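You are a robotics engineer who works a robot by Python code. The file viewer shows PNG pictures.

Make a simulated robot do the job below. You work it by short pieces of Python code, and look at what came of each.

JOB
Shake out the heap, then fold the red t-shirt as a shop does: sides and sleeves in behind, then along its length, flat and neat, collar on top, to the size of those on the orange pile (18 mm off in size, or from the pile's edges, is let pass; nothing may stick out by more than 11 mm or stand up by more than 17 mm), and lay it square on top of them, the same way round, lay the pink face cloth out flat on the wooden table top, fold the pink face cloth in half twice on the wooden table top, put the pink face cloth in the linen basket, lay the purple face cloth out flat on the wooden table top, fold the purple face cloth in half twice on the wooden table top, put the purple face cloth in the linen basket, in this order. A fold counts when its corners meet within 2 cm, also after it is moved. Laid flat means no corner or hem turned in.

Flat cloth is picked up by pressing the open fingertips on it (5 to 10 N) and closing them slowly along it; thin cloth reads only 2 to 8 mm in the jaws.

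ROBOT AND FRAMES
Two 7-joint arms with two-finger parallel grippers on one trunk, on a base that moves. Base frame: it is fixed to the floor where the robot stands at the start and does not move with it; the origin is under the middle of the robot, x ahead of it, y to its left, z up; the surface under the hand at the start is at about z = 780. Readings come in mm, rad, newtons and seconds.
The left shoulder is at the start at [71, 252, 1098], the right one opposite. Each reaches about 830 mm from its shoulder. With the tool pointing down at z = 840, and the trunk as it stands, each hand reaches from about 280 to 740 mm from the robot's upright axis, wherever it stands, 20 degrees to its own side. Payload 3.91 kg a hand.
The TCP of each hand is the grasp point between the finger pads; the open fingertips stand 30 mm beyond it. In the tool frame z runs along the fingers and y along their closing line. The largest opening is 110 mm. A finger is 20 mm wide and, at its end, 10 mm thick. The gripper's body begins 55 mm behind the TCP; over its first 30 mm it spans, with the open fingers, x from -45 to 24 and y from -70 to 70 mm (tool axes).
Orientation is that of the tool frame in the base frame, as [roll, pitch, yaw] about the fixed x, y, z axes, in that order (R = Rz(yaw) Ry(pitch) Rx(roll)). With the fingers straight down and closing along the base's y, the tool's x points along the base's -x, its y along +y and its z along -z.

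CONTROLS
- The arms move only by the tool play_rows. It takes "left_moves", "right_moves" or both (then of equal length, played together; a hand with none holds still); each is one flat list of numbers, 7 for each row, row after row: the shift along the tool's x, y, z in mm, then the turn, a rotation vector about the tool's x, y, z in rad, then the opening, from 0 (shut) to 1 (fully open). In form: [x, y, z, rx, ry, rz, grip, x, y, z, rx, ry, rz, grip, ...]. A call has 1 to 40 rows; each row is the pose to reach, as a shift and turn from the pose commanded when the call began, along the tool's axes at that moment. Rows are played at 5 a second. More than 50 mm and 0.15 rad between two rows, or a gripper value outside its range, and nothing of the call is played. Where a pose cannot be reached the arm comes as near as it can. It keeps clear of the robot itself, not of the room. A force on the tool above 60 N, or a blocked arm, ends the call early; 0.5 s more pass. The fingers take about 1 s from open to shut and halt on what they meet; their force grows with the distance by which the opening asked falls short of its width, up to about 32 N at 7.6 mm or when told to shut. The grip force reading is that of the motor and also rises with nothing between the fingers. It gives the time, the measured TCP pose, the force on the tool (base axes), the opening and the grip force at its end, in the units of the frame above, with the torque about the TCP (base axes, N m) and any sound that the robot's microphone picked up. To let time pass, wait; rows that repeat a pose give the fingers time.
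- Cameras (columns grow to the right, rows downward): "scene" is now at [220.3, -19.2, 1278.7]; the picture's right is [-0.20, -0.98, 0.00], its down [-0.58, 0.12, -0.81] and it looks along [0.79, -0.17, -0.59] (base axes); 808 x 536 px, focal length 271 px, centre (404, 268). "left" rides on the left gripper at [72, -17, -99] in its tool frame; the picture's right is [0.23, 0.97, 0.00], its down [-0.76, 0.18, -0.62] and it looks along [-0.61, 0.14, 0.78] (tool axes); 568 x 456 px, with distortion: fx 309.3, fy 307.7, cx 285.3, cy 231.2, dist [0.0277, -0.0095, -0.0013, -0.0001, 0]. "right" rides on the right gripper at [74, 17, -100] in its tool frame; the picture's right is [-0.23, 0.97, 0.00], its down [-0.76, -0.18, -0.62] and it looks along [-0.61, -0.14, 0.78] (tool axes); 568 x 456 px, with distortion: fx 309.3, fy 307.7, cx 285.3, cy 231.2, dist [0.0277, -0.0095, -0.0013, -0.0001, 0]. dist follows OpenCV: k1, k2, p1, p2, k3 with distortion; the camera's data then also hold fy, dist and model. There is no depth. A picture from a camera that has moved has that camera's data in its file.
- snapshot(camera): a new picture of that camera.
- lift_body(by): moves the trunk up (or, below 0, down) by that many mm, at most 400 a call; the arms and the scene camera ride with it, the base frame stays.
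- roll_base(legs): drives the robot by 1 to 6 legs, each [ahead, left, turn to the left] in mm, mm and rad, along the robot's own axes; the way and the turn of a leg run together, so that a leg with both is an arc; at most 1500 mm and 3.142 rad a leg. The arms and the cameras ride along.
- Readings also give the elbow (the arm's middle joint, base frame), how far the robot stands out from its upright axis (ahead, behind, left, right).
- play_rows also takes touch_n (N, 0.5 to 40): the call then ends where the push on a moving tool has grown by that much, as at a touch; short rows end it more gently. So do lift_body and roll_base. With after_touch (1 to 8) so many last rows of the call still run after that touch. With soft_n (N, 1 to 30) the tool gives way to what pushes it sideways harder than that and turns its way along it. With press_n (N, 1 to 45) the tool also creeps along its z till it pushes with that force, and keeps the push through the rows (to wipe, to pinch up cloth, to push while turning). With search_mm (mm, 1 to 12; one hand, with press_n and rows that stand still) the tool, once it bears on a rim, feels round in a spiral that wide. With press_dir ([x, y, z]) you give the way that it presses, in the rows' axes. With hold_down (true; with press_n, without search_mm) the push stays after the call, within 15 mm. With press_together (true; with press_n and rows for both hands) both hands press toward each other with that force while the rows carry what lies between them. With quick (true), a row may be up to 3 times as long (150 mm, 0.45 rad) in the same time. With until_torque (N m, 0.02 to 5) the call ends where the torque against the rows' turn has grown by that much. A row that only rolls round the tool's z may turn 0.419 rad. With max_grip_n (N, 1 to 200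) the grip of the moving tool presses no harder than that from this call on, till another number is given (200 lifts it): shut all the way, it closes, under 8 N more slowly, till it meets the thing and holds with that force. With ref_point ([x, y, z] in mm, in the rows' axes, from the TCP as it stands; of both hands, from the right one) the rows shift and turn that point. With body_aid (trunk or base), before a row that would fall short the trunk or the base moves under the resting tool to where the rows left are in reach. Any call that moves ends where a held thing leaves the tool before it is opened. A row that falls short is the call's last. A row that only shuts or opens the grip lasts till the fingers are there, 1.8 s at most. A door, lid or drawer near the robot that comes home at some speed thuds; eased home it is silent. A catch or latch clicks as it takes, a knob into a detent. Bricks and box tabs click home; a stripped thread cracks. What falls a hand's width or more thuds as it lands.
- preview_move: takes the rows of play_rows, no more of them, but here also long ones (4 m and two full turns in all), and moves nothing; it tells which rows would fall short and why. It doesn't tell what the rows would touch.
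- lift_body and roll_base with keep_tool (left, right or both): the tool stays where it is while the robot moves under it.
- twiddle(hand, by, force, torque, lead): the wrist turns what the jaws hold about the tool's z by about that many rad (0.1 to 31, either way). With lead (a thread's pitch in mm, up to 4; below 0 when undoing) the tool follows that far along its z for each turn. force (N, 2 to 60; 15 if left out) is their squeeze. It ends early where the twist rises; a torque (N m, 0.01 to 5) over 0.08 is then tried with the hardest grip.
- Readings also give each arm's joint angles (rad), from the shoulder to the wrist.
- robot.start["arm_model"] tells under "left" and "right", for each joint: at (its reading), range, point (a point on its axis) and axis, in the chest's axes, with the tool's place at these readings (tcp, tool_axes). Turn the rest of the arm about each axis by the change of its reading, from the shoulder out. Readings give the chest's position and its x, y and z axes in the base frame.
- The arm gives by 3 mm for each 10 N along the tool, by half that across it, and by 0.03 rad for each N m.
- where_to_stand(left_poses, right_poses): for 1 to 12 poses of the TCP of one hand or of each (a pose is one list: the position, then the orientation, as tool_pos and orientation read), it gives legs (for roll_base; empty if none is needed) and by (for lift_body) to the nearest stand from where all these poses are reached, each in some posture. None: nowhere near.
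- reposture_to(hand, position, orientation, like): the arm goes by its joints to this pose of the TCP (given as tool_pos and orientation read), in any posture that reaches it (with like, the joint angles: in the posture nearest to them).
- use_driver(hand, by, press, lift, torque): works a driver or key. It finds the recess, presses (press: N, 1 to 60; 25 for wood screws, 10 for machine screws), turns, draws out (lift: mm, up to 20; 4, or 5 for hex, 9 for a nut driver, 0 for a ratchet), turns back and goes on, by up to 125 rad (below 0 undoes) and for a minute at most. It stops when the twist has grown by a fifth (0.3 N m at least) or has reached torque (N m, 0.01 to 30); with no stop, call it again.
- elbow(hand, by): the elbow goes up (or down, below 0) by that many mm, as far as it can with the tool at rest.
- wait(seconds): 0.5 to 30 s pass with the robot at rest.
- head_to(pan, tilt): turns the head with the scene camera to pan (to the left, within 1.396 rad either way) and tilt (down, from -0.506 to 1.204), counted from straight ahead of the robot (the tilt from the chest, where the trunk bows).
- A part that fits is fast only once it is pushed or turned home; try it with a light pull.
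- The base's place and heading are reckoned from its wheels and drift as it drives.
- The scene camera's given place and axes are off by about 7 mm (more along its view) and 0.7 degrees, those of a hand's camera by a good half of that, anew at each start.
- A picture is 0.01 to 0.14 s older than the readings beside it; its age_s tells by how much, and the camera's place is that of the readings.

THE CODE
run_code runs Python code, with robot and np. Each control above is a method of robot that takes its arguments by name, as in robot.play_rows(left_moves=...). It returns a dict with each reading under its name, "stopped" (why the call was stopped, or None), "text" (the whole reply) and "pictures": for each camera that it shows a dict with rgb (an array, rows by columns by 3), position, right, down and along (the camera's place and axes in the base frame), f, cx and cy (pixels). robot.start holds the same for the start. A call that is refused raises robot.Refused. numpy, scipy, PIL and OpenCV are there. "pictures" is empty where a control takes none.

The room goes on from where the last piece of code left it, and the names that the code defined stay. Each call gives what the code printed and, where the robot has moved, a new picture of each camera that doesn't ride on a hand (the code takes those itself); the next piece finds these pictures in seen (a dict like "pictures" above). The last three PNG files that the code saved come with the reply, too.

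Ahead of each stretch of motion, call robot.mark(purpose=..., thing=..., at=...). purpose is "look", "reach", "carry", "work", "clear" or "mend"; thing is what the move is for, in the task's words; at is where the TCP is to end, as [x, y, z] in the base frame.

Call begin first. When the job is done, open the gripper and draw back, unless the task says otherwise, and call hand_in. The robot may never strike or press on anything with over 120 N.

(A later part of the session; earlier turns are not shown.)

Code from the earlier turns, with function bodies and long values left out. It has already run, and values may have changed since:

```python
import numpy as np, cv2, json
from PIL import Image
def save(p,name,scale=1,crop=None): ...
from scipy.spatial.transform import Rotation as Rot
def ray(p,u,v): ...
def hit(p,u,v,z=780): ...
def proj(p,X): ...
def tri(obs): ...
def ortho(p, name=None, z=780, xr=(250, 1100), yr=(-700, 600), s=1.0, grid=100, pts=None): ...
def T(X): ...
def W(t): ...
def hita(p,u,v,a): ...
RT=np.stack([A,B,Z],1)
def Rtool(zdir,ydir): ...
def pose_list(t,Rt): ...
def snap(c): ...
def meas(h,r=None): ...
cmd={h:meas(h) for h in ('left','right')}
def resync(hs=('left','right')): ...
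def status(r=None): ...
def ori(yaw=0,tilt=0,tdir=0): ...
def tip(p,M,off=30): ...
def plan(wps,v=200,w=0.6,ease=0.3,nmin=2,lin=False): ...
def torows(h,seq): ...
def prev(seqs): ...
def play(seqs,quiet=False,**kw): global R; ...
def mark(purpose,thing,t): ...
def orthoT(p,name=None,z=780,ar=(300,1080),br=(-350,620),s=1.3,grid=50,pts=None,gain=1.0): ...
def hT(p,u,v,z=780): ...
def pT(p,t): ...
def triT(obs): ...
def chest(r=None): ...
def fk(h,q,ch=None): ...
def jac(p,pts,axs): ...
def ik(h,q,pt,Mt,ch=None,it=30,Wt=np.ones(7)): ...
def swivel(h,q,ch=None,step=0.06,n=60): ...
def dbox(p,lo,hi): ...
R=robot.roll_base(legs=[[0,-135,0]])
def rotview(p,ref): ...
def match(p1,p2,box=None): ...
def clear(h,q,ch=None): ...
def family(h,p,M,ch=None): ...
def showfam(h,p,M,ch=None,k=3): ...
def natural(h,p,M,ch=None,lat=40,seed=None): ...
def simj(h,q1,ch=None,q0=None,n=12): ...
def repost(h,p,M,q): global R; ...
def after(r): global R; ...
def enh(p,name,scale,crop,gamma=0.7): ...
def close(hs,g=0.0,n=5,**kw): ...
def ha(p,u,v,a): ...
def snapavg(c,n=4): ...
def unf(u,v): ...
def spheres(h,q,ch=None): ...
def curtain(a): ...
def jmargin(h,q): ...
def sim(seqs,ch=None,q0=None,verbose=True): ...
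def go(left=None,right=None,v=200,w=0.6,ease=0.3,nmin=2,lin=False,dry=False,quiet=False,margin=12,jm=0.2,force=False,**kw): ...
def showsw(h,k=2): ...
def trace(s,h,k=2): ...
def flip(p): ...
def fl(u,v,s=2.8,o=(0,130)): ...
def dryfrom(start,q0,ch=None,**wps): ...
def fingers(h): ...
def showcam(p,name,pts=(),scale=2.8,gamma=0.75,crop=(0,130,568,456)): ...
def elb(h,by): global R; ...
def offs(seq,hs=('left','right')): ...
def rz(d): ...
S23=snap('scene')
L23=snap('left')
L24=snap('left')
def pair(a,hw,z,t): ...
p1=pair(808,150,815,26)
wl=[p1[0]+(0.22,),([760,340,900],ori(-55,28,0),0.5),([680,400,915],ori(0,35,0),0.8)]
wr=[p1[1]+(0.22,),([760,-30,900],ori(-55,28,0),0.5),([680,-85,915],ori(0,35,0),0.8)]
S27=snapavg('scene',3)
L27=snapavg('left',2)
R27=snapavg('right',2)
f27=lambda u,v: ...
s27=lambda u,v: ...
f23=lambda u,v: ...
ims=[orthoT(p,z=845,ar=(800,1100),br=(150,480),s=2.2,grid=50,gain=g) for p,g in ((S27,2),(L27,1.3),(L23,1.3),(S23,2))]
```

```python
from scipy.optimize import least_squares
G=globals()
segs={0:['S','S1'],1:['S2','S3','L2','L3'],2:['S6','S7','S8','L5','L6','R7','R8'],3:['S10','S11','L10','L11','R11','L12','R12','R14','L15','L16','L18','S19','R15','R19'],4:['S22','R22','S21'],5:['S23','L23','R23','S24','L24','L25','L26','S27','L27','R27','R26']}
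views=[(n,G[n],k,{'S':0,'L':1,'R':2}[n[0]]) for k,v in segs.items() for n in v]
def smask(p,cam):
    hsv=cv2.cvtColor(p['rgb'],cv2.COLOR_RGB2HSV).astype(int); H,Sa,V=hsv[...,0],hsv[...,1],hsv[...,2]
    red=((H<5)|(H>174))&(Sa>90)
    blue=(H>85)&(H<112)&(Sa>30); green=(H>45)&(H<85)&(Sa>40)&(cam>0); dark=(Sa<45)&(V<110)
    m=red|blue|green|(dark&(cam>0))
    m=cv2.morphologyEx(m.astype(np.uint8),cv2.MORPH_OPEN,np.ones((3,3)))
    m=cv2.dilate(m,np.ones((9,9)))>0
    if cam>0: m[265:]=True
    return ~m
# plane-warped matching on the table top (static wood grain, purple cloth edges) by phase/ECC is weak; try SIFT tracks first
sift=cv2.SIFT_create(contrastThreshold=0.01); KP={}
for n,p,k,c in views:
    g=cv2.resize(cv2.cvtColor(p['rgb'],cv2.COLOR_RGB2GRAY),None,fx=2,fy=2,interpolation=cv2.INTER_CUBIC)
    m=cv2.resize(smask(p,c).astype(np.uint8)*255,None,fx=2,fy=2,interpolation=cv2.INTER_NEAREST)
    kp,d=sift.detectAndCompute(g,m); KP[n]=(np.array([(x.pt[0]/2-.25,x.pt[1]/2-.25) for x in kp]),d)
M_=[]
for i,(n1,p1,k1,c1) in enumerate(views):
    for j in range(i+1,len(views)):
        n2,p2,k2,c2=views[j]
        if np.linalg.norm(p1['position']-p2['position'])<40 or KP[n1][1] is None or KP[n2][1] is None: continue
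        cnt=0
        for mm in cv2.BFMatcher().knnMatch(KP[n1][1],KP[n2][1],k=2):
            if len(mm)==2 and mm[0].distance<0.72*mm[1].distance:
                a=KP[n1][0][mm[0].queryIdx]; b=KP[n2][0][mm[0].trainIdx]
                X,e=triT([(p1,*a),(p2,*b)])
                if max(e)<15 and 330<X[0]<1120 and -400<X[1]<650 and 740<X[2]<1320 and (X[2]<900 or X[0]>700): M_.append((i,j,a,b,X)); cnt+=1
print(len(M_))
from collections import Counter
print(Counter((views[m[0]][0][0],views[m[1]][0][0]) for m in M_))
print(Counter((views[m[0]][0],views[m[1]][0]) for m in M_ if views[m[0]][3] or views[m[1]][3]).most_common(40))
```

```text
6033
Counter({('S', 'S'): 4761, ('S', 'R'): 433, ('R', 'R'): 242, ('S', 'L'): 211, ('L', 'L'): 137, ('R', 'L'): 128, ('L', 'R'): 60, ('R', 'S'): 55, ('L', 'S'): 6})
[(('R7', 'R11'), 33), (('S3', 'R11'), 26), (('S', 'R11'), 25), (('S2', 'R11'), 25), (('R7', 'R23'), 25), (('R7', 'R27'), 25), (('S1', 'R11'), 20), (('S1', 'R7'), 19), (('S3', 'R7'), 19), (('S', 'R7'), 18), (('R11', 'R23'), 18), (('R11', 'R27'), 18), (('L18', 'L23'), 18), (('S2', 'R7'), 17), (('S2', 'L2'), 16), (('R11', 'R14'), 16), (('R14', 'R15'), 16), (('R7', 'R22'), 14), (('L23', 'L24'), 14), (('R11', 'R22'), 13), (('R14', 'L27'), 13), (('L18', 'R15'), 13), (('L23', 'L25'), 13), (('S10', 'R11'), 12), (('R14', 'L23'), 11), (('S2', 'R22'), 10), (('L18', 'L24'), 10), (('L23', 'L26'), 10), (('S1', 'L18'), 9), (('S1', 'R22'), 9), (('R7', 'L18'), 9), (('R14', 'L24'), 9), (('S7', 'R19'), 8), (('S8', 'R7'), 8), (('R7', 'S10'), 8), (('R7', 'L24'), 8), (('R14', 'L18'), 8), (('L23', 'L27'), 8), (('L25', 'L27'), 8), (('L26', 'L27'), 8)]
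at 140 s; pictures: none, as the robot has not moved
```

```python
rng=np.random.default_rng(0)
byp={}
for m in M_: byp.setdefault((m[0],m[1]),[]).append(m)
MM=[]
for k,l in byp.items():
    n=12 if (views[k[0]][3] or views[k[1]][3]) else 10
    MM+=[l[i] for i in rng.permutation(len(l))[:n]]
def camray(p,u,v):
    return np.stack([p['right'],p['down'],p['along']])@ray(p,u,v)
I=np.array([m[0] for m in MM]); J=np.array([m[1] for m in MM])
D1=np.array([camray(views[m[0]][1],*m[2]) for m in MM]); D2=np.array([camray(views[m[1]][1],*m[3]) for m in MM])
def orth(p):
    U,_,Vt=np.linalg.svd(np.stack([p['right'],p['down'],p['along']],1)); return U@Vt
VP=np.array([RT.T@v[1]['position'] for v in views]); VR=np.array([RT.T@orth(v[1]) for v in views]); VS=np.array([v[2] for v in views]); VC=np.array([v[3] for v in views])
nv=len(views); hv=np.where(VC>0)[0]
def poses(x):
    c=x[:18].reshape(3,6); sg=np.vstack([x[18:33].reshape(5,3),np.zeros(3)]); pv=np.zeros((nv,3)); pv[hv]=x[33:].reshape(-1,3)
    Pn=VP+np.einsum('nij,nj->ni',VR,c[VC,:3])+pv; Rn=VR@Rot.from_rotvec(c[VC,3:]/1000).as_matrix()
    Rz_=Rot.from_rotvec(np.c_[np.zeros((nv,2)),sg[VS,2]/1000]).as_matrix()
    return np.einsum('nij,nj->ni',Rz_,Pn)+np.c_[sg[VS,:2],np.zeros(nv)], Rz_@Rn
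def trip(x):
    Pn,Rn=poses(x); d1=np.einsum('nij,nj->ni',Rn[I],D1); d2=np.einsum('nij,nj->ni',Rn[J],D2); w=Pn[J]-Pn[I]
    n=np.cross(d1,d2); nn=np.linalg.norm(n,axis=1); t1=np.einsum('ni,ni->n',np.cross(w,d2),n)/nn**2; t2=np.einsum('ni,ni->n',np.cross(w,d1),n)/nn**2
    return np.einsum('ni,ni->n',w,n)/nn,(Pn[I]+d1*t1[:,None]+Pn[J]+d2*t2[:,None])/2,t1,t2,nn
_,X0,t10,t20,nn0=trip(np.zeros(33+3*len(hv)))
sig=np.sqrt(t10**2+t20**2)*0.002
ontab=(np.abs(X0[:,2]-780)<25)&(nn0>0.12)&(((X0[:,0]<700)&((X0[:,1]<-20)|(X0[:,1]>380)|(X0[:,0]<480)))|((X0[:,0]>860)&(X0[:,1]>-60)&(X0[:,1]<160)))&(X0[:,1]>-325)&(X0[:,1]<590)&(X0[:,0]>350)&(X0[:,0]<1050)
print(len(MM),ontab.sum())
# table corners picked by hand (scene views) must lie at z=780 and agree between views
vi={v[0]:i for i,v in enumerate(views)}
picks=[('S2','FL',73.5,439.5),('S2','FR',673.5,444.5),('S2','BR',527.5,199.5),('S','FL',90,440),('S','BR',546.5,249),('S1','FL',95.5,288.5),('S1','BR',535.5,52.5),('S7','FL',228.5,399.5),('S7','BL',307,214.5),('S7','BR',534,215.5),('S23','BL',288.5,218),('S23','BR',518.5,218),('S24','BR',535.7,204.5),('S24','BL',271,204)]
PD=np.array([camray(views[vi[n]][1],u-0.25,v-0.25) for n,c,u,v in picks]); PI=np.array([vi[n] for n,c,u,v in picks]); PC=np.array([c for n,c,u,v in picks])
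def corners(x):
    Pn,Rn=poses(x); d=np.einsum('nij,nj->ni',Rn[PI],PD); return Pn[PI]+d*((780-Pn[PI,2])/d[:,2])[:,None]
pri=np.r_[[4,4,7,8,8,8],[3,3,4,5,5,5],[3,3,4,5,5,5],[10,10,10]*5,[2,2,2]*len(hv)].astype(float)
def res(x):
    e,X,t1,t2,nn=trip(x); r=e/sig; rt=(X[ontab,2]-780)/(sig[ontab]/nn0[ontab]+1)
    rob=lambda r: np.sign(r)*np.sqrt(2*np.log1p(r*r/2))
    C=corners(x); rc=np.concatenate([(C[PC==c]-C[PC==c].mean(0))[:,:2].ravel() for c in set(PC)])/2.5
    return np.r_[rob(r)*0.7,rob(rt)*0.7,rc,x/pri]
sol=least_squares(res,np.zeros(33+3*len(hv)),x_scale=pri,max_nfev=60)
x=sol.x; print(x[:18].reshape(3,6)); print(x[18:33].reshape(5,3))
for xx in (x*0,x):
    e,X,*_=trip(xx); hm=(VC[I]>0)|(VC[J]>0); print('median err',np.median(np.abs(e[hm])),np.median(np.abs(e[~hm])),'table z',np.percentile(X[ontab,2],[25,50,75]))
for c,C in zip(picks,corners(x)): print(c[:2],C.round())
Jm=sol.jac; print('sd',np.sqrt(np.diag(np.linalg.inv(Jm.T@Jm)))[:18].reshape(3,6))
```

```text
2013 132
[[ 4.2   7.61  1.59 -1.75  1.59 -5.96]
 [-0.83 -0.05 -9.02  6.21 -2.65  0.33]
 [ 2.7  -2.09  3.53 -1.51 -0.73  0.72]]
[[ 1.76 -1.13  9.97]
 [ 2.35 -2.06 11.34]
 [ 1.9   1.3   7.  ]
 [ 1.36  0.07  6.12]
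 [-2.73  2.79  2.12]]
median err 6.529390649048171 2.4285708979101037 table z [774.12 783.15 792.44]
median err 2.429846479945779 0.6237893633523512 table z [777.23 782.17 787.38]
('S2', 'FL') [333. 582. 780.]
('S2', 'FR') [ 345. -332.  780.]
('S2', 'BR') [1056. -326.  780.]
('S', 'FL') [332. 582. 780.]
('S', 'BR') [1056. -327.  780.]
('S1', 'FL') [334. 583. 780.]
('S1', 'BR') [1061. -325.  780.]
('S7', 'FL') [332. 584. 780.]
('S7', 'BL') [1044.  596.  780.]
('S7', 'BR') [1057. -328.  780.]
('S23', 'BL') [1045.  597.  780.]
('S23', 'BR') [1058. -327.  780.]
('S24', 'BR') [1058. -325.  780.]
('S24', 'BL') [1048.  597.  780.]
sd [[1.37 1.11 0.83 1.17 1.43 1.13]
 [1.13 1.21 1.09 2.45 2.2  1.68]
 [0.98 1.14 1.04 2.04 1.78 1.33]]
at 140 s; pictures: none, as the robot has not moved
```

```python
CAL={'scene':x[0:6].copy(),'left':x[6:12].copy(),'right':x[12:18].copy()}
def cal(p,c):
    if p.get('cal'): return p
    q=dict(p); Rc=orth(p); k=CAL[c]; q['position']=np.array(p['position'])+Rc@k[:3]; Rn=Rc@Rot.from_rotvec(k[3:]/1000).as_matrix()
    q['right'],q['down'],q['along']=Rn[:,0],Rn[:,1],Rn[:,2]; q['cal']=True; q['raw']=p; return q
def toolcam(h):
    sg=-1 if h=='left' else 1
    return None
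pl_,Ml_=meas('left'); pr_,Mr_=meas('right')
for h,p0 in (('left',L27),('right',R27)):
    f=fingers(h)
    for nm,p in (('raw',p0),('cal',cal(p0,h))):
        print(h,nm,[((np.array(unf(*pT(p,t)))+0.5-np.array([0,130]))*2.4).round().tolist() for t in f])
ims=[orthoT(cal(p,c),z=843,ar=(800,1100),br=(150,480),s=2.2,grid=50,gain=g) for p,g,c in ((S27,2,'scene'),(L27,1.3,'left'),(L23,1.3,'left'),(S23,2,'scene'))]
Image.fromarray(np.vstack([np.hstack(ims[:2]),np.hstack(ims[2:])])).save('o.png')
cL27,cS27,cL23=cal(L27,'left'),cal(S27,'scene'),cal(L23,'left')
print('far tip',triT([(cL27,*f27(142,120)),(cS27,*s27(207,207))]))
print('near tip',triT([(cL27,*f27(67,222)),(cS27,*s27(110,408))]))
print('band bottom',triT([(cL27,*f27(428,192)),(cL23,*f23(358,600)),(cS27,*s27(422,268))]))
print('NR',triT([(cL27,*f27(1270,490)),(cL23,*f23(772,115))]))
print(np.stack([L23['right'],L23['down'],L23['along']]),L23['position'],L23['age_s'],T(L23['position']),T(L24['position']))
```

```text
left raw [[908.0, 335.0], [904.0, 429.0], [495.0, 255.0], [457.0, 334.0]]
left cal [[888.0, 324.0], [883.0, 410.0], [499.0, 248.0], [464.0, 323.0]]
right raw [[862.0, 259.0], [900.0, 338.0], [456.0, 339.0], [461.0, 432.0]]
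right cal [[878.0, 251.0], [919.0, 331.0], [464.0, 332.0], [470.0, 427.0]]
far tip (array([993. , 436.1, 831.2]), [3.0, 3.0])
near tip (array([878.8, 434.8, 836.2]), [3.1, 3.1])
band bottom (array([936.6, 352.1, 839.3]), [5.5, 8.7, 4.0])
NR (array([831.2, 203.1, 841.6]), [10.2, 10.2])
[[ 0.83 -0.05  0.56]
 [-0.45 -0.65  0.61]
 [ 0.33 -0.76 -0.56]] [ 579.9  181.1 1044.6] 0.092 [ 489.71  359.53 1044.6 ] [ 600.32  371.49 1036.  ]
at 140 s; pictures: o.png
```

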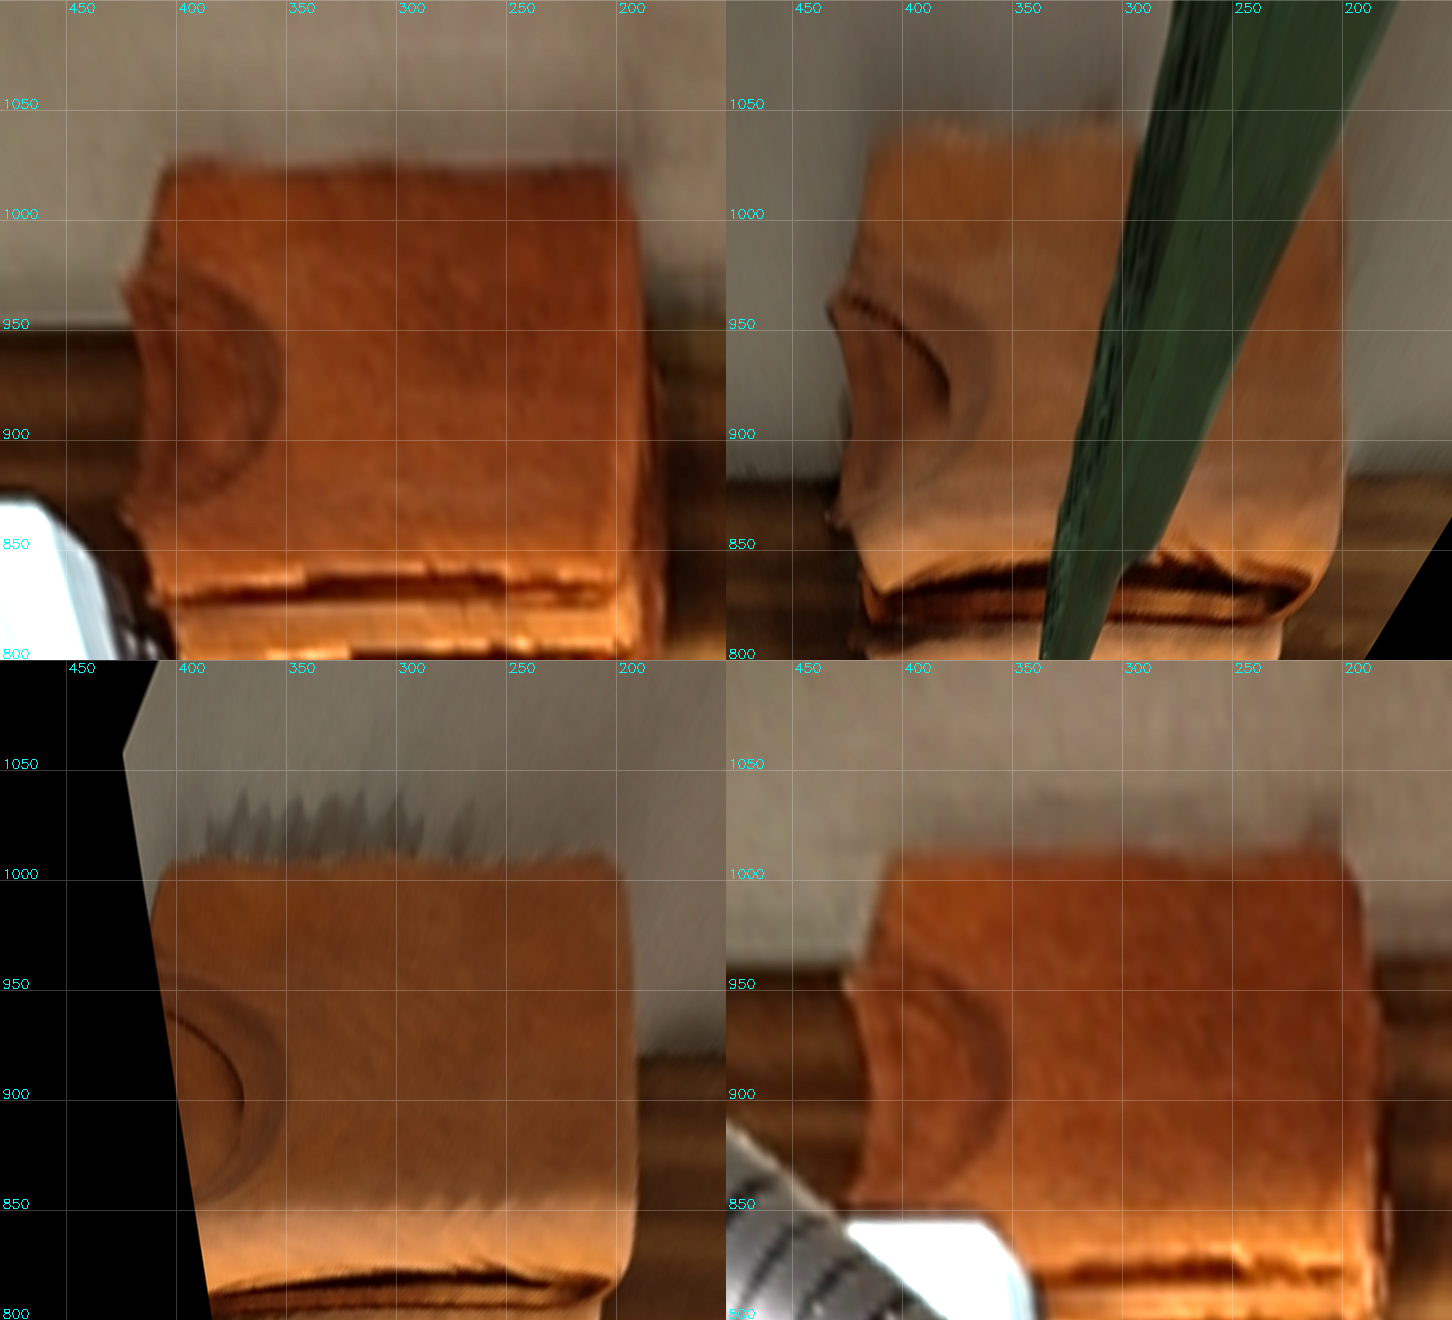

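```python
def snap(c): return cal(robot.snapshot(camera=c)['pictures'][c],c)
def snapavg(c,n=3):
    ps=[snap(c) for _ in range(n)]; p=dict(ps[-1]); p['rgb']=np.mean([q['rgb'] for q in ps],0).round().astype(np.uint8); return p
def redmask(im):
    f=im.astype(float); return (f[...,0]>1.55*f[...,1])&(f[...,2]>0.72*f[...,1])&(f[...,0]>35)
def outline(p,z=783,ar=(300,900),br=(-150,480),rows=range(380,860,40),mask=redmask):
    im=orthoT(p,z=z,ar=ar,br=br,s=1,grid=0); m=mask(cv2.GaussianBlur(im,(0,0),1)).astype(np.uint8)
    m=cv2.morphologyEx(m,cv2.MORPH_OPEN,np.ones((3,3))); n,lab,st,_=cv2.connectedComponentsWithStats(m); m=lab==1+st[1:,4].argmax()
    for a in rows:
        c=np.where(m[int(ar[1]-a)])[0]
        if len(c): print(a,'b',br[1]-c[0],br[1]-c[-1],'w',c[-1]-c[0],'c',br[1]-(c[0]+c[-1])/2)
    return m
m=outline(cS27)
for b in (340,300,250,200,170,120,50,20):
    r_=np.where(m[:,480-b])[0]; print('b',b,900-r_[-1],900-r_[0])
MH=ori(0,12,0)
wl=[([650,440,930],ori(0,42,5),0.5),([640,460,930],ori(0,45,10),0.5)]
wr=[([560,130,930],ori(20,25,40),0.5),(tip([405,340,830],MH),MH,0.4)]
s=go(left=wl,right=wr,dry=True); trace(s,'right')
```

```text
380 b 326 1 w 325 c 163.5
420 b 344 -4 w 348 c 170.0
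460 b 342 -7 w 349 c 167.5
500 b 340 -8 w 348 c 166.0
540 b 339 -9 w 348 c 165.0
580 b 338 -11 w 349 c 163.5
620 b 338 -13 w 351 c 162.5
660 b 336 -26 w 362 c 155.0
700 b 376 -48 w 424 c 164.0
740 b 369 -61 w 430 c 154.0
780 b 370 -52 w 422 c 159.0
820 b 338 35 w 303 c 186.5
b 340 390 819
b 300 375 816
b 250 369 850
b 200 370 855
b 170 365 841
b 120 365 848
b 50 365 828
b 20 368 812
  sim left ikerr 0.2 jm 0.31 j6 {'wall': (78, 'body'), 'table': (22, 'elbow')} q [ 0.92  0.14  0.04  1.94  0.03 -1.62 -0.04] elb [278. 437. 858.]
  sim right ikerr 0.0 jm 0.03 j2 {'table': (57, 'elbow')} q [ 1.53 -0.38 -1.45  1.4   0.84 -1.79  1.65] elb [371.  35. 999.]
  arm-arm -36
15 rows: right hand would fall short: row 14, 15 (row 14: the arm would meet the robot's body; short by 9.0 mm and 0.017 rad; no clear posture reaches the last pose from here; it does with the base 71.0 mm ahead and 71.0 to the left; with body_aid the robot looks for a place from which the rows are in reach)
0 [674. -73. 917.] [ 1.21  0.39 -0.53  1.71  0.42 -1.63  0.53] [ 341. -226.  927.]
2 [640.  -6. 926.] [ 1.22  0.3  -0.58  1.78  0.47 -1.74  0.55] [ 349. -197.  923.]
4 [603.  61. 929.] [ 1.23  0.19 -0.63  1.82  0.52 -1.83  0.58] [ 354. -162.  919.]
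6 [563. 126. 930.] [ 1.23  0.08 -0.69  1.83  0.56 -1.88  0.6 ] [ 355. -123.  915.]
8 [521. 188. 924.] [ 1.22 -0.07 -0.81  1.8   0.44 -1.98  0.79] [350. -68. 914.]
10 [476. 248. 906.] [ 1.31 -0.16 -1.04  1.7   0.51 -1.97  1.12] [360. -36. 935.]
12 [429. 305. 879.] [ 1.29 -0.32 -1.17  1.53  0.48 -1.97  1.32] [342.  17. 941.]
14 [399. 340. 859.] [ 1.53 -0.38 -1.45  1.4   0.84 -1.79  1.65] [371.  35. 999.]
at 140 s; pictures: scene
```

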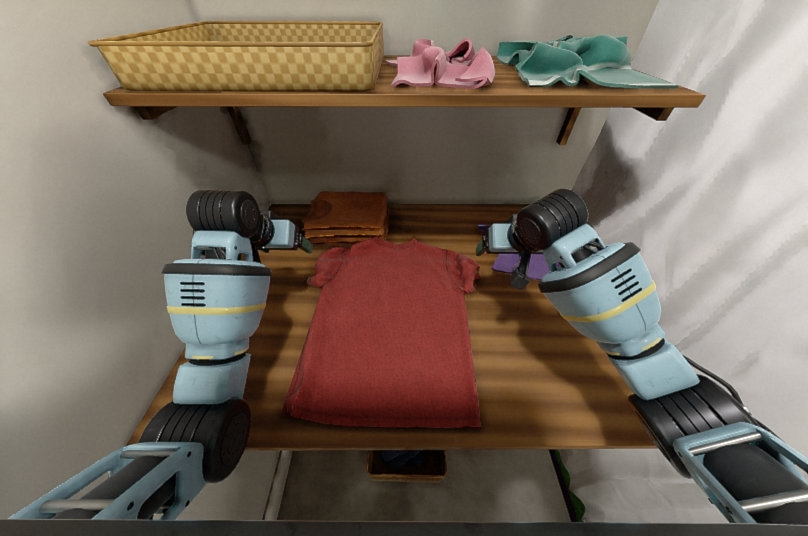

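```python
def chest_at(a,b,hd=0,lift=40):
    # trunk model from readings: lift 0,40,140
    L=[0,40,140]; dx=np.interp(lift,L,[54,44.7,-6]); z=np.interp(lift,L,[1107.6,1149.5,1253.5]); pt=np.interp(lift,L,[0.5226,0.466,0.173])
    Rh=rz(hd); return np.array([a,b,0])+Rh@np.array([dx,0,z]), Rh@Rot.from_euler('y',pt).as_matrix()
def options(h,p,M,ch):
    sg=1 if h=='left' else -1
    q,e=ik(h,np.array([1.1,0.3,-0.7,1.6,0.3,-1.4,0.5]),np.array(p,float),M,ch,it=100)
    if e>1: return []
    return [x for x,el in [(q,0)]+swivel(h,q,ch,step=0.15,n=12)]
def best(pl,Ml,pr,Mr,ch):
    ol=[(q,min(v[0] for v in clear('left',q,ch).values()),jmargin('left',q)[0],spheres('left',q,ch)) for q in options('left',pl,Ml,ch)]
    orr=[(q,min(v[0] for v in clear('right',q,ch).values()),jmargin('right',q)[0],spheres('right',q,ch)) for q in options('right',pr,Mr,ch)]
    bb=(-999,)
    for ql,cl,jl,sl in ol:
        Cl=np.array([c for _,c,r in sl]); rl=np.array([r for _,c,r in sl])
        for qr,cr,jr,sr in orr:
            Cr=np.array([c for _,c,r in sr]); rr=np.array([r for _,c,r in sr])
            d=(np.linalg.norm(Cl[:,None]-Cr[None],axis=2)-rl[:,None]-rr[None]).min()
            sc=min(cl,cr,d,(jl-0.15)*200,(jr-0.15)*200)
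            if sc>bb[0]: bb=(round(sc),round(cl),round(cr),round(d),round(jl,2),round(jr,2),ql,qr,fk('left',ql,ch)[2][3].round(),fk('right',qr,ch)[2][3].round())
    return bb
for base in [(20,200,0,40),(20,200,0,80),(0,200,0,40)]:
    ch=chest_at(*base)
    for sh in (0,-80):
        Ml=ori(0,30,0); Mr=ori(0,5,0)
        print('L flap',base,sh,best(tip([770,360+sh,785],Ml),Ml,tip([400,335+sh,785],Mr),Mr,ch))
for base in [(20,70,0,40),(20,100,0,40),(44,139,0,40)]:
    ch=chest_at(*base); Mr=ori(0,30,0); Ml=ori(0,5,0)
    print('R flap',base,best(tip([395,5,785],Ml),Ml,tip([745,-45,785],Mr),Mr,ch))
for base in [(-20,180,30,40),(0,190,20,20)]:
    ch=chest_at(*base); Mr=ori(25,35,25); Ml=ori(0,10,0)
    print('L flap swapped',base,best(tip([400,335,785],Ml),Ml,tip([770,360,785],Mr),Mr,ch))
```

```text
L flap (20, 200, 0, 40) 0 (21, 32, 85, 23, 0.58, 0.25, array([ 1.52,  0.18, -0.95,  0.85,  0.6 , -1.12,  0.57]), array([ 1.56, -0.15, -1.52,  1.51,  1.  , -1.66,  1.62]), array([380., 489., 993.]), array([371.,  27., 992.]))
L flap (20, 200, 0, 40) -80 (55, 58, 85, 55, 0.43, 0.44, array([ 1.85,  0.03, -1.85,  0.66,  1.27, -0.86,  0.85]), array([ 1.95,  0.04, -1.9 ,  1.78,  1.32, -1.29,  1.81]), array([ 409.,  432., 1070.]), array([ 414.,  -36., 1101.]))
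L flap (20, 200, 0, 80) 0 (0, 58, 85, 0, 0.21, 0.15, array([ 1.66,  0.04, -1.96,  0.41,  1.56, -0.7 ,  0.54]), array([ 1.81, -0.25, -2.03,  1.38,  1.45, -1.13,  1.7 ]), array([ 383.,  436., 1087.]), array([ 376.,   57., 1137.]))
L flap (20, 200, 0, 80) -80 (-999,)
L flap (0, 200, 0, 40) 0 (21, 49, 85, 21, 0.44, 0.25, array([ 1.85,  0.15, -1.83,  0.64,  1.35, -0.81,  0.67]), array([ 1.65, -0.15, -1.59,  1.45,  1.1 , -1.57,  1.6 ]), array([ 388.,  472., 1069.]), array([ 363.,   27., 1017.]))
L flap (0, 200, 0, 40) -80 (-28, 58, 85, -9, 0.01, 0.2, array([ 1.79, -0.17, -1.84,  0.21,  1.47, -0.82,  0.53]), array([ 2.36, -0.2 , -2.32,  1.72,  1.74, -0.76,  1.76]), array([ 374.,  366., 1056.]), array([ 374.,   37., 1223.]))
R flap (20, 70, 0, 40) (58, 85, 58, 80, 0.45, 0.61, array([ 1.79,  0.05, -1.75,  1.77,  1.2 , -1.46,  1.77]), array([ 1.91,  0.21, -1.93,  0.98,  1.2 , -0.85,  1.04]), array([ 405.,  308., 1053.]), array([ 410., -224., 1088.]))
R flap (20, 100, 0, 40) (45, 85, 58, 77, 0.38, 0.65, array([ 1.63, -0.03, -1.6 ,  1.67,  1.08, -1.61,  1.69]), array([ 1.91,  0.28, -1.92,  1.03,  1.19, -0.84,  1.01]), array([ 387.,  313., 1008.]), array([ 406., -218., 1089.]))
R flap (44, 139, 0, 40) (21, 85, 58, 27, 0.25, 0.63, array([ 1.6 , -0.15, -1.6 ,  1.6 ,  1.05, -1.63,  1.74]), array([ 1.26,  0.23, -0.62,  1.23,  0.35, -1.34,  0.49]), array([ 401.,  313., 1003.]), array([ 358., -173.,  929.]))
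L flap swapped (-20, 180, 30, 40) (4, 4, 46, 94, 0.18, 0.58, array([ 1.22, -0.03, -1.09,  1.63,  0.58, -1.82,  0.7 ]), array([ 1.43,  0.18, -0.59,  0.81,  0.34, -1.06,  0.41]), array([131., 517., 908.]), array([429.,  98., 971.]))
L flap swapped (0, 190, 20, 20) (-27, -27, 46, 91, 0.04, 0.37, array([ 1.19,  0.15, -1.02,  1.91,  0.6 , -1.97,  0.87]), array([ 1.55, -0.03, -0.66,  0.67,  0.33, -1.04,  0.38]), array([180., 548., 873.]), array([422., 105., 976.]))
at 140 s; pictures: none, as the robot has not moved
```

```python
mark('reach','red t-shirt',cmd['right'][0]+[-24,-54,0])
after(robot.roll_base(legs=[[-24,-52,0]]))
MS=ori(-10,30,-10)
wl=[([520,190,915],ori(-10,35,-20),0.5)]
wr=[(tip([730,-48,850],MS),MS,0.5)]
s=go(left=wl,right=wr,dry=True)
_,qs,_=sim(s,verbose=False)
for qq,e in swivel('left',qs['left'],step=0.12,n=14): print('  ',qq,e.round(),'jm %.2f'%jmargin('left',qq)[0],{k_:int(v[0]) for k_,v in clear('left',qq).items() if v[0]<70})
```

```text
t 141.0 stopped None
  left [655.3 347.5 913.7] z [ 0.57  0.   -0.82] y [0. 1. 0.] w 87.0 gf 0.0 F [ 0.5 -1.3 -0.2] elb [299. 351. 886.] q [ 1.08  0.04 -0.01  1.69  0.04 -1.7   0.01]
  right [ 654.3 -137.1  912.9] z [ 0.57 -0.   -0.82] y [0.01 1.   0.  ] w 86.5 gf 0.0 F [ 0.  -0.3 -0.5] elb [ 314. -282.  926.] q [ 1.2   0.4  -0.52  1.7   0.41 -1.61  0.54]
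base [20.53 84.97] 0.005 [660.0, 290.0, 320.0, 440.0] chest [  64.34   84.25 1148.6 ] [ 0.89  0.   -0.45] [-403.0, 111.0]
  sim left ikerr 0.2 jm 0.11 j6 {'table': (33, 'elbow')} q [ 0.8  -0.16 -0.27  2.14 -0.02 -1.9   0.1 ] elb [218. 277. 841.]
  sim right ikerr 0.2 jm 0.4 j6 {'table': (72, 'elbow')} q [ 1.39  0.09 -0.64  1.18  0.23 -1.52  0.7 ] elb [ 364. -179.  959.]
  arm-arm 159
7 rows: every row is in reach
   [ 0.76 -0.35 -0.15  2.14 -0.19 -1.88 -0.12] [201. 218. 851.] jm 0.05 {}
   [ 0.77 -0.29 -0.19  2.14 -0.13 -1.89 -0.05] [206. 238. 846.] jm 0.12 {}
   [ 0.79 -0.22 -0.23  2.14 -0.08 -1.9   0.03] [212. 257. 843.] jm 0.11 {'table': 68}
   [ 0.82 -0.1  -0.31  2.14  0.04 -1.9   0.17] [224. 296. 840.] jm 0.11 {'table': 56}
   [ 0.84 -0.03 -0.35  2.14  0.09 -1.9   0.25] [231. 315. 842.] jm 0.11 {'table': 51}
   [ 0.87  0.03 -0.39  2.14  0.15 -1.89  0.32] [237. 334. 844.] jm 0.12 {'table': 46}
   [ 0.89  0.09 -0.43  2.14  0.2  -1.88  0.39] [244. 353. 849.] jm 0.13 {'table': 43}
   [ 0.92  0.14 -0.47  2.14  0.26 -1.86  0.46] [251. 371. 854.] jm 0.15 {'table': 40}
   [ 0.95  0.2  -0.52  2.14  0.31 -1.84  0.53] [259. 389. 862.] jm 0.17 {'table': 40}
   [ 0.99  0.26 -0.57  2.14  0.36 -1.82  0.6 ] [266. 406. 870.] jm 0.19 {'table': 41}
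   [ 1.02  0.31 -0.62  2.14  0.41 -1.79  0.67] [273. 422. 880.] jm 0.22 {'table': 45}
   [ 1.07  0.36 -0.68  2.14  0.45 -1.76  0.73] [280. 438. 891.] jm 0.25 {'table': 50}
   [ 1.11  0.41 -0.73  2.14  0.5  -1.73  0.79] [288. 452. 904.] jm 0.28 {'wall': 69, 'table': 58}
   [ 1.16  0.46 -0.79  2.14  0.54 -1.7   0.85] [295. 465. 917.] jm 0.31 {'wall': 56, 'table': 68}
   [ 1.21  0.5  -0.86  2.14  0.57 -1.66  0.91] [301. 477. 931.] jm 0.35 {'wall': 44}
   [ 1.27  0.54 -0.92  2.14  0.61 -1.63  0.96] [308. 487. 946.] jm 0.38 {'wall': 33}
   [ 1.32  0.57 -0.99  2.14  0.64 -1.59  1.02] [314. 497. 961.] jm 0.42 {'wall': 24}
at 141 s; pictures: scene
```

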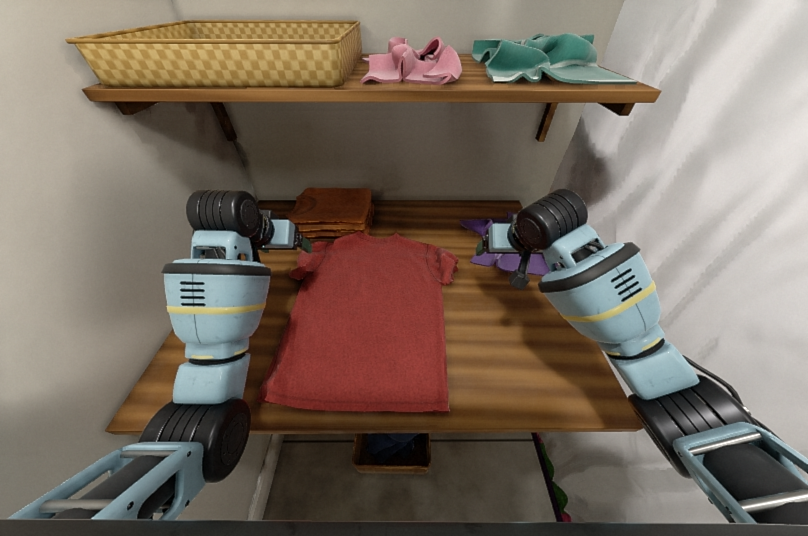

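```python
def simelb(h,q,by,ch=None):
    z0=fk(h,q,ch)[2][3][2]; sh=fk(h,q,ch)[2][1]; sg=1 if h=='left' else -1
    c=[x for x in swivel(h,q,ch,step=0.05,n=40) if sg*(x[1][1]-fk(h,q,ch)[2][3][1])*np.sign(by)>-60]
    return min(c,key=lambda x:abs(x[1][2]-z0-by)+0.02*np.linalg.norm(x[1]-fk(h,q,ch)[2][3]))[0]
MH=ori(0,6,0)
wl=[([560,170,915],ori(-10,35,-25),0.5),(tip([400,8,830],MH),MH,0.4)]
for by in (40,70,100):
    q=simelb('left',np.array(R['left_joint angles']),by); print(by,fk('left',q)[2][3].round())
    dryfrom({},{'left':q},left=wl)
```

```text
40 [302. 468. 927.]
  sim left ikerr 0.2 jm 0.03 j6 {'wall': (56, 'elbow'), 'table': (38, 'elbow')} q [ 1.38 -0.03 -1.25  1.77  0.83 -1.97  1.52] elb [351. 298. 946.]
--
70 [306. 500. 954.]
  sim left ikerr 0.2 jm 0.04 j6 {'wall': (23, 'elbow'), 'table': (53, 'elbow')} q [ 1.39 -0.03 -1.26  1.77  0.84 -1.96  1.53] elb [352. 298. 948.]
--
100 [310. 525. 986.]
  sim left ikerr 0.2 jm 0.05 j6 {'wall': (-1, 'elbow'), 'table': (75, 'elbow')} q [ 1.4  -0.03 -1.27  1.77  0.86 -1.95  1.54] elb [355. 300. 951.]
--
at 141 s; pictures: none, as the robot has not moved
```

```python
wl=[([510,60,900],ori(-10,38,-35),0.45)]
st,qs=dryfrom({},{'left':np.array(R['left_joint angles'])},left=wl)
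for by in (120,160,200):
    q=simelb('left',qs['left'],by); print(by,fk('left',q)[2][3].round(),q)
    dryfrom(st,{'left':q},left=[(tip([400,8,830],MH),MH,0.4),(tip([400,8,785],MH),MH,0.4)])
print(prev(plan({'left':wl})))
```

```text
sim left ikerr 0.2 jm 0.05 j2 {'table': (34, 'elbow')} q [ 0.74 -0.35 -0.43  1.97 -0.09 -1.72  0.24] elb [194. 211. 851.]
--
120 [359. 421. 974.] [ 1.46  0.34 -1.25  1.97  0.61 -1.42  1.26]
  sim left ikerr 0.0 jm 0.08 j6 {} q [ 1.37  0.   -1.35  1.72  0.82 -1.83  1.53] elb [348. 309. 940.]
--
160 [368. 427. 995.] [ 1.54  0.36 -1.33  1.97  0.65 -1.37  1.33]
  sim left ikerr 0.0 jm 0.15 j6 {} q [ 1.45  0.02 -1.42  1.72  0.89 -1.77  1.58] elb [362. 313. 959.]
--
200 [368. 427. 995.] [ 1.54  0.36 -1.33  1.97  0.65 -1.37  1.33]
  sim left ikerr 0.0 jm 0.15 j6 {} q [ 1.45  0.02 -1.42  1.72  0.89 -1.77  1.58] elb [362. 313. 959.]
--
every row is in reach
at 141 s; pictures: scene
```

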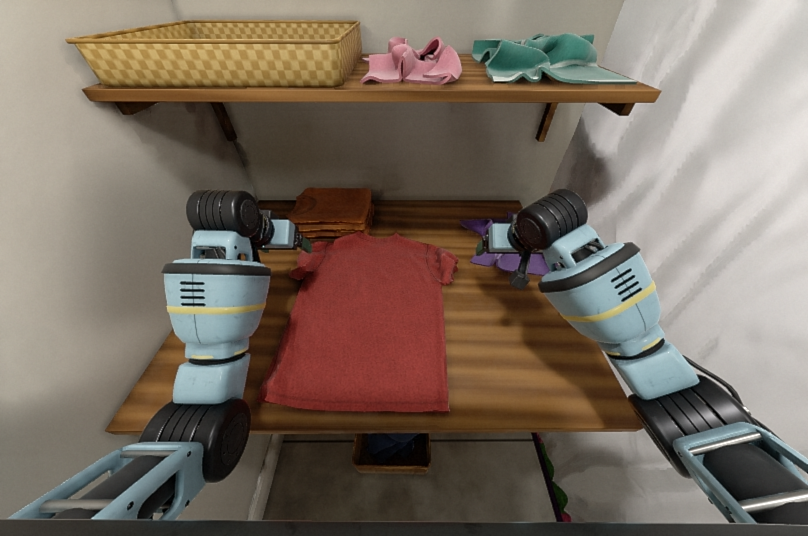

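```python
def simelb(h,q,by,ch=None):
    z0=fk(h,q,ch)[2][3][2]; sg=1 if h=='left' else -1; sh=fk(h,q,ch)[2][1]; wr_=fk(h,q,ch)[2][5]
    c=[x for x in swivel(h,q,ch,step=0.07,n=60) if sg*x[0][2]*sg<q[2]+1e-6] if by>0 else swivel(h,q,ch,step=0.07,n=40)
    return min(c,key=lambda x:abs(x[1][2]-z0-by)+0.02*np.linalg.norm(x[1]-fk(h,q,ch)[2][3]))[0]
mark('reach','red t-shirt',tip([400,8,830],MH))
elb('left',35)
wl=[([540,90,905],ori(-10,38,-30),0.45)]
wr=[(tip([725,-48,850],MS),MS,0.5)]
go(left=wl,right=wr)
for by in (180,220,260):
    q=simelb('left',np.array(R['left_joint angles']),by); print(by,fk('left',q)[2][3].round(),q)
    dryfrom({},{'left':q},left=[(tip([400,8,830],MH),MH,0.4),(tip([400,8,785],MH),MH,0.4)])
R28=snapavg('right',2); showcam(R28,'r.png')
```

```text
elbow left [302. 463. 923.] [ 1.17  0.42 -0.42  1.69  0.43 -1.6   0.42] None
  sim left ikerr 0.2 jm 0.33 j6 {'wall': (62, 'elbow'), 'table': (33, 'elbow')} q [ 1.04  0.07 -0.69  1.94  0.29 -1.67  0.67] elb [282. 343. 873.]
  sim right ikerr 0.1 jm 0.4 j6 {'table': (72, 'elbow')} q [ 1.38  0.1  -0.64  1.21  0.23 -1.54  0.71] elb [ 362. -181.  956.]
  arm-arm 70
left joints allow a turn about the tool's z of: [5.411, -1.047]|right joints allow a turn about the tool's z of: [2.618, -4.189]|stops so far: 4
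t 144.9 stopped None
  left [540.1  89.9 904.8] z [ 0.54 -0.31 -0.79] y [ 0.23  0.95 -0.21] w 51.0 gf 0.1 F [ 1.1 -1.  -0.8] elb [282. 343. 872.] q [ 1.04  0.07 -0.69  1.94  0.28 -1.66  0.68]
  right [710.6 -45.3 875.9] z [ 0.5  -0.08 -0.86] y [0.17 0.99 0.  ] w 54.0 gf 0.1 F [-0.2 -0.3 -0.5] elb [ 361. -180.  955.] q [ 1.37  0.09 -0.63  1.22  0.23 -1.54  0.7 ]
180 [ 384.  452. 1056.] [ 1.76  0.44 -1.53  1.94  0.74 -1.23  1.41]
  sim left ikerr 0.0 jm 0.32 j6 {'wall': (79, 'elbow')} q [ 1.63  0.03 -1.59  1.72  1.06 -1.61  1.69] elb [ 387.  316. 1007.]
--
220 [ 391.  451. 1087.] [ 1.87  0.44 -1.66  1.94  0.78 -1.15  1.5 ]
  sim left ikerr 0.0 jm 0.42 j2 {} q [ 1.73  0.02 -1.7   1.72  1.15 -1.51  1.74] elb [ 399.  314. 1037.]
--
260 [ 398.  444. 1129.] [ 2.02  0.41 -1.83  1.94  0.81 -1.05  1.62]
  sim left ikerr 0.0 jm 0.39 j2 {} q [ 1.87 -0.01 -1.83  1.72  1.26 -1.37  1.8 ] elb [ 409.  306. 1079.]
--
at 145 s; pictures: scene, r.png
```

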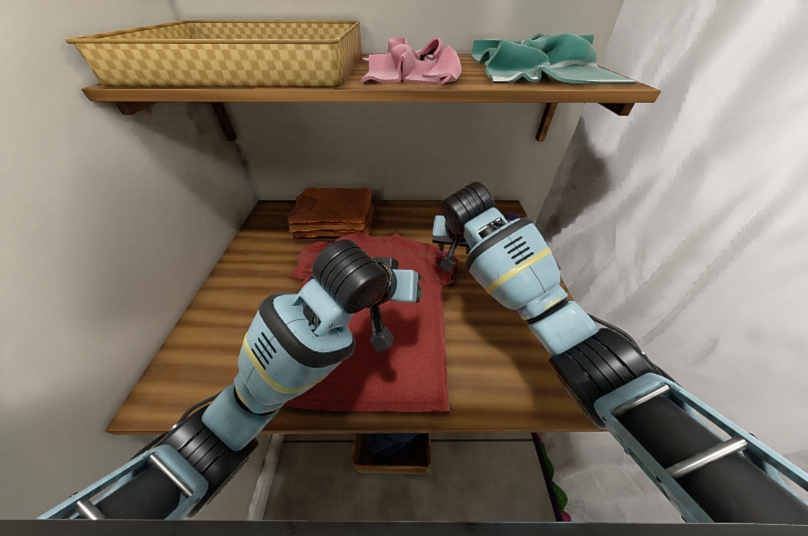

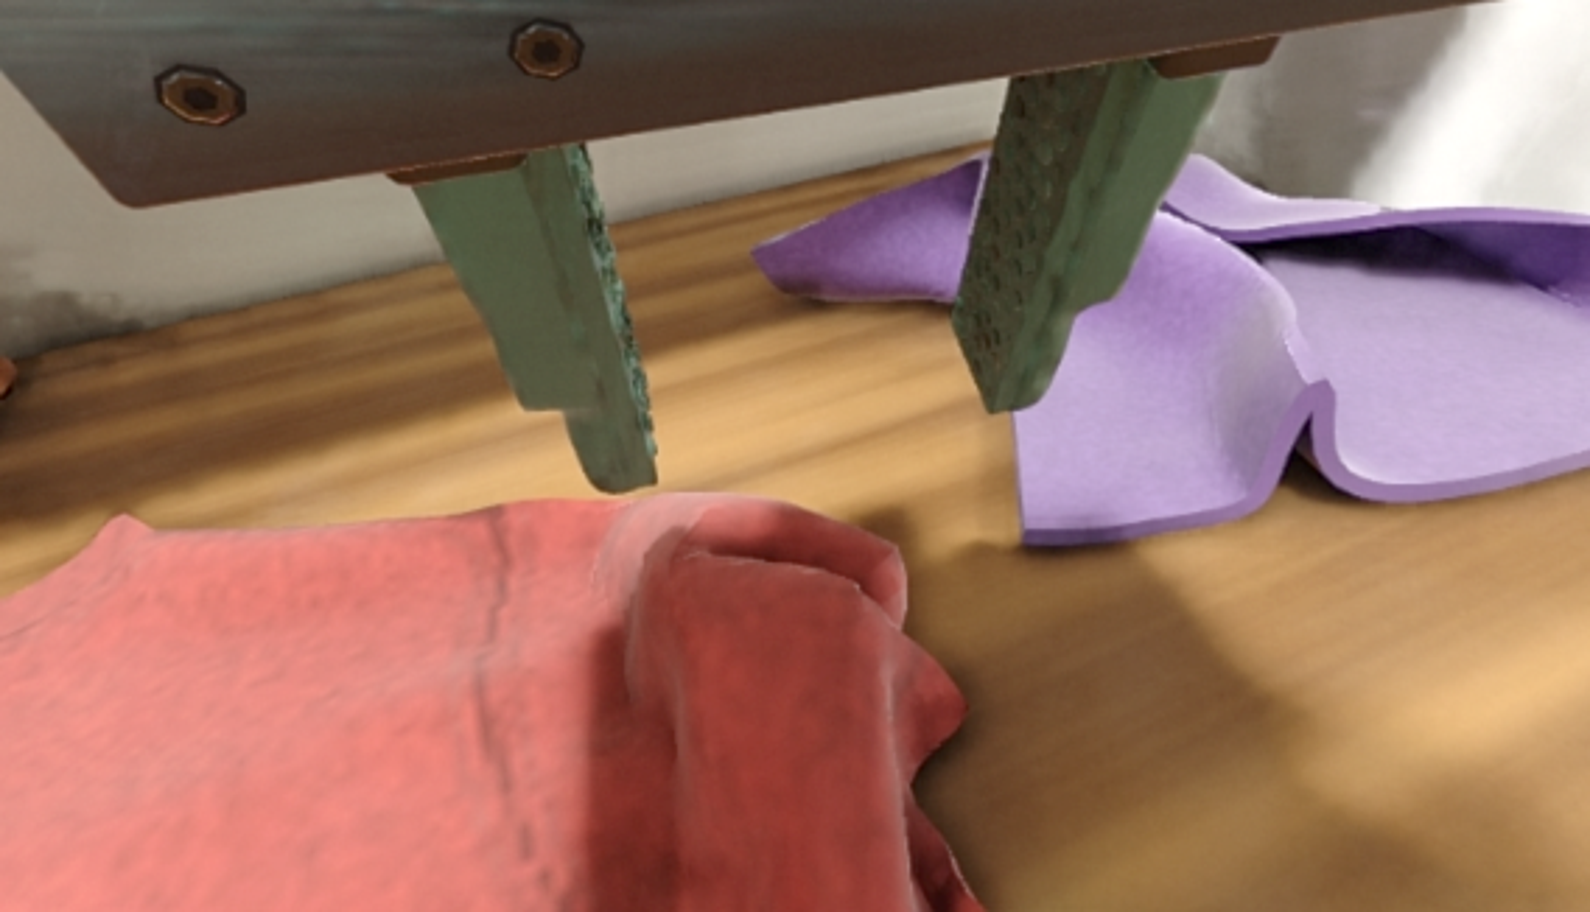

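```python
cR27=cal(R27,'right')
def fl(u,v,s=2.8,o=(0,130)): return unf(u/s+o[0]-.5,v/s+o[1]-.5)
for n,a,b in (('lobe',(638,573),(895,547)),('roll',(575,597),(858,587)),('lobe3',(650,700),(967,710)),('shoulder',(398,505),(492,510)),('neck',(170,483),(125,514)),('purple',(756,582),(1023,545)),('crease',(478,555),(690,552))):
    print(n,triT([(cR27,*fl(*a,2.4)),(R28,*fl(*b))]))
mark('reach','red t-shirt',tip([400,8,830],MH))
elb('left',215)
go(left=[(tip([385,5,830],MH),MH,0.4)])
L28=snapavg('left',2); showcam(L28,'l.png')
orthoT(L28,'o.png',z=784,ar=(340,520),br=(-80,160),s=4,grid=20,gain=1.4)
```

```text
lobe (array([738.5, -67. , 799.1]), [0.1, 0.1])
roll (array([719.4, -50.4, 812.5]), [0.9, 0.9])
lobe3 (array([707.1, -63.9, 788.5]), [1.0, 1.0])
shoulder (array([815.8,  13.1, 787.6]), [0.1, 0.1])
neck (array([852.4, 102.4, 797.2]), [0.2, 0.2])
purple (array([ 742. , -100.8,  782.8]), [0.1, 0.1])
crease (array([742.3, -25.6, 813.5]), [1.0, 1.0])
elbow left [ 389.  452. 1079.] [ 1.84  0.44 -1.62  1.94  0.77 -1.17  1.48] None
  sim left ikerr 0.0 jm 0.39 j6 {'wall': (76, 'elbow')} q [ 1.76  0.01 -1.61  1.81  1.2  -1.61  1.79] elb [ 402.  311. 1051.]
left joints allow a turn about the tool's z of: [4.887, -1.396]|stops so far: 4
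t 148.7 stopped None
  left [382.1   5.4 860. ] z [ 0.11  0.   -0.99] y [-0.  1.  0.] w 45.0 gf 0.0 F [ 0.7 -0.1 -0.1] elb [ 403.  312. 1052.] q [ 1.77  0.01 -1.62  1.81  1.2  -1.61  1.8 ]
  right [710.4 -44.7 876.3] z [ 0.5  -0.08 -0.86] y [0.17 0.99 0.  ] w 54.0 gf 0.0 F [-0.1 -0.  -0.6] elb [ 361. -180.  955.] q [ 1.37  0.09 -0.63  1.22  0.23 -1.54  0.7 ]
at 149 s; pictures: scene, l.png, o.png
```

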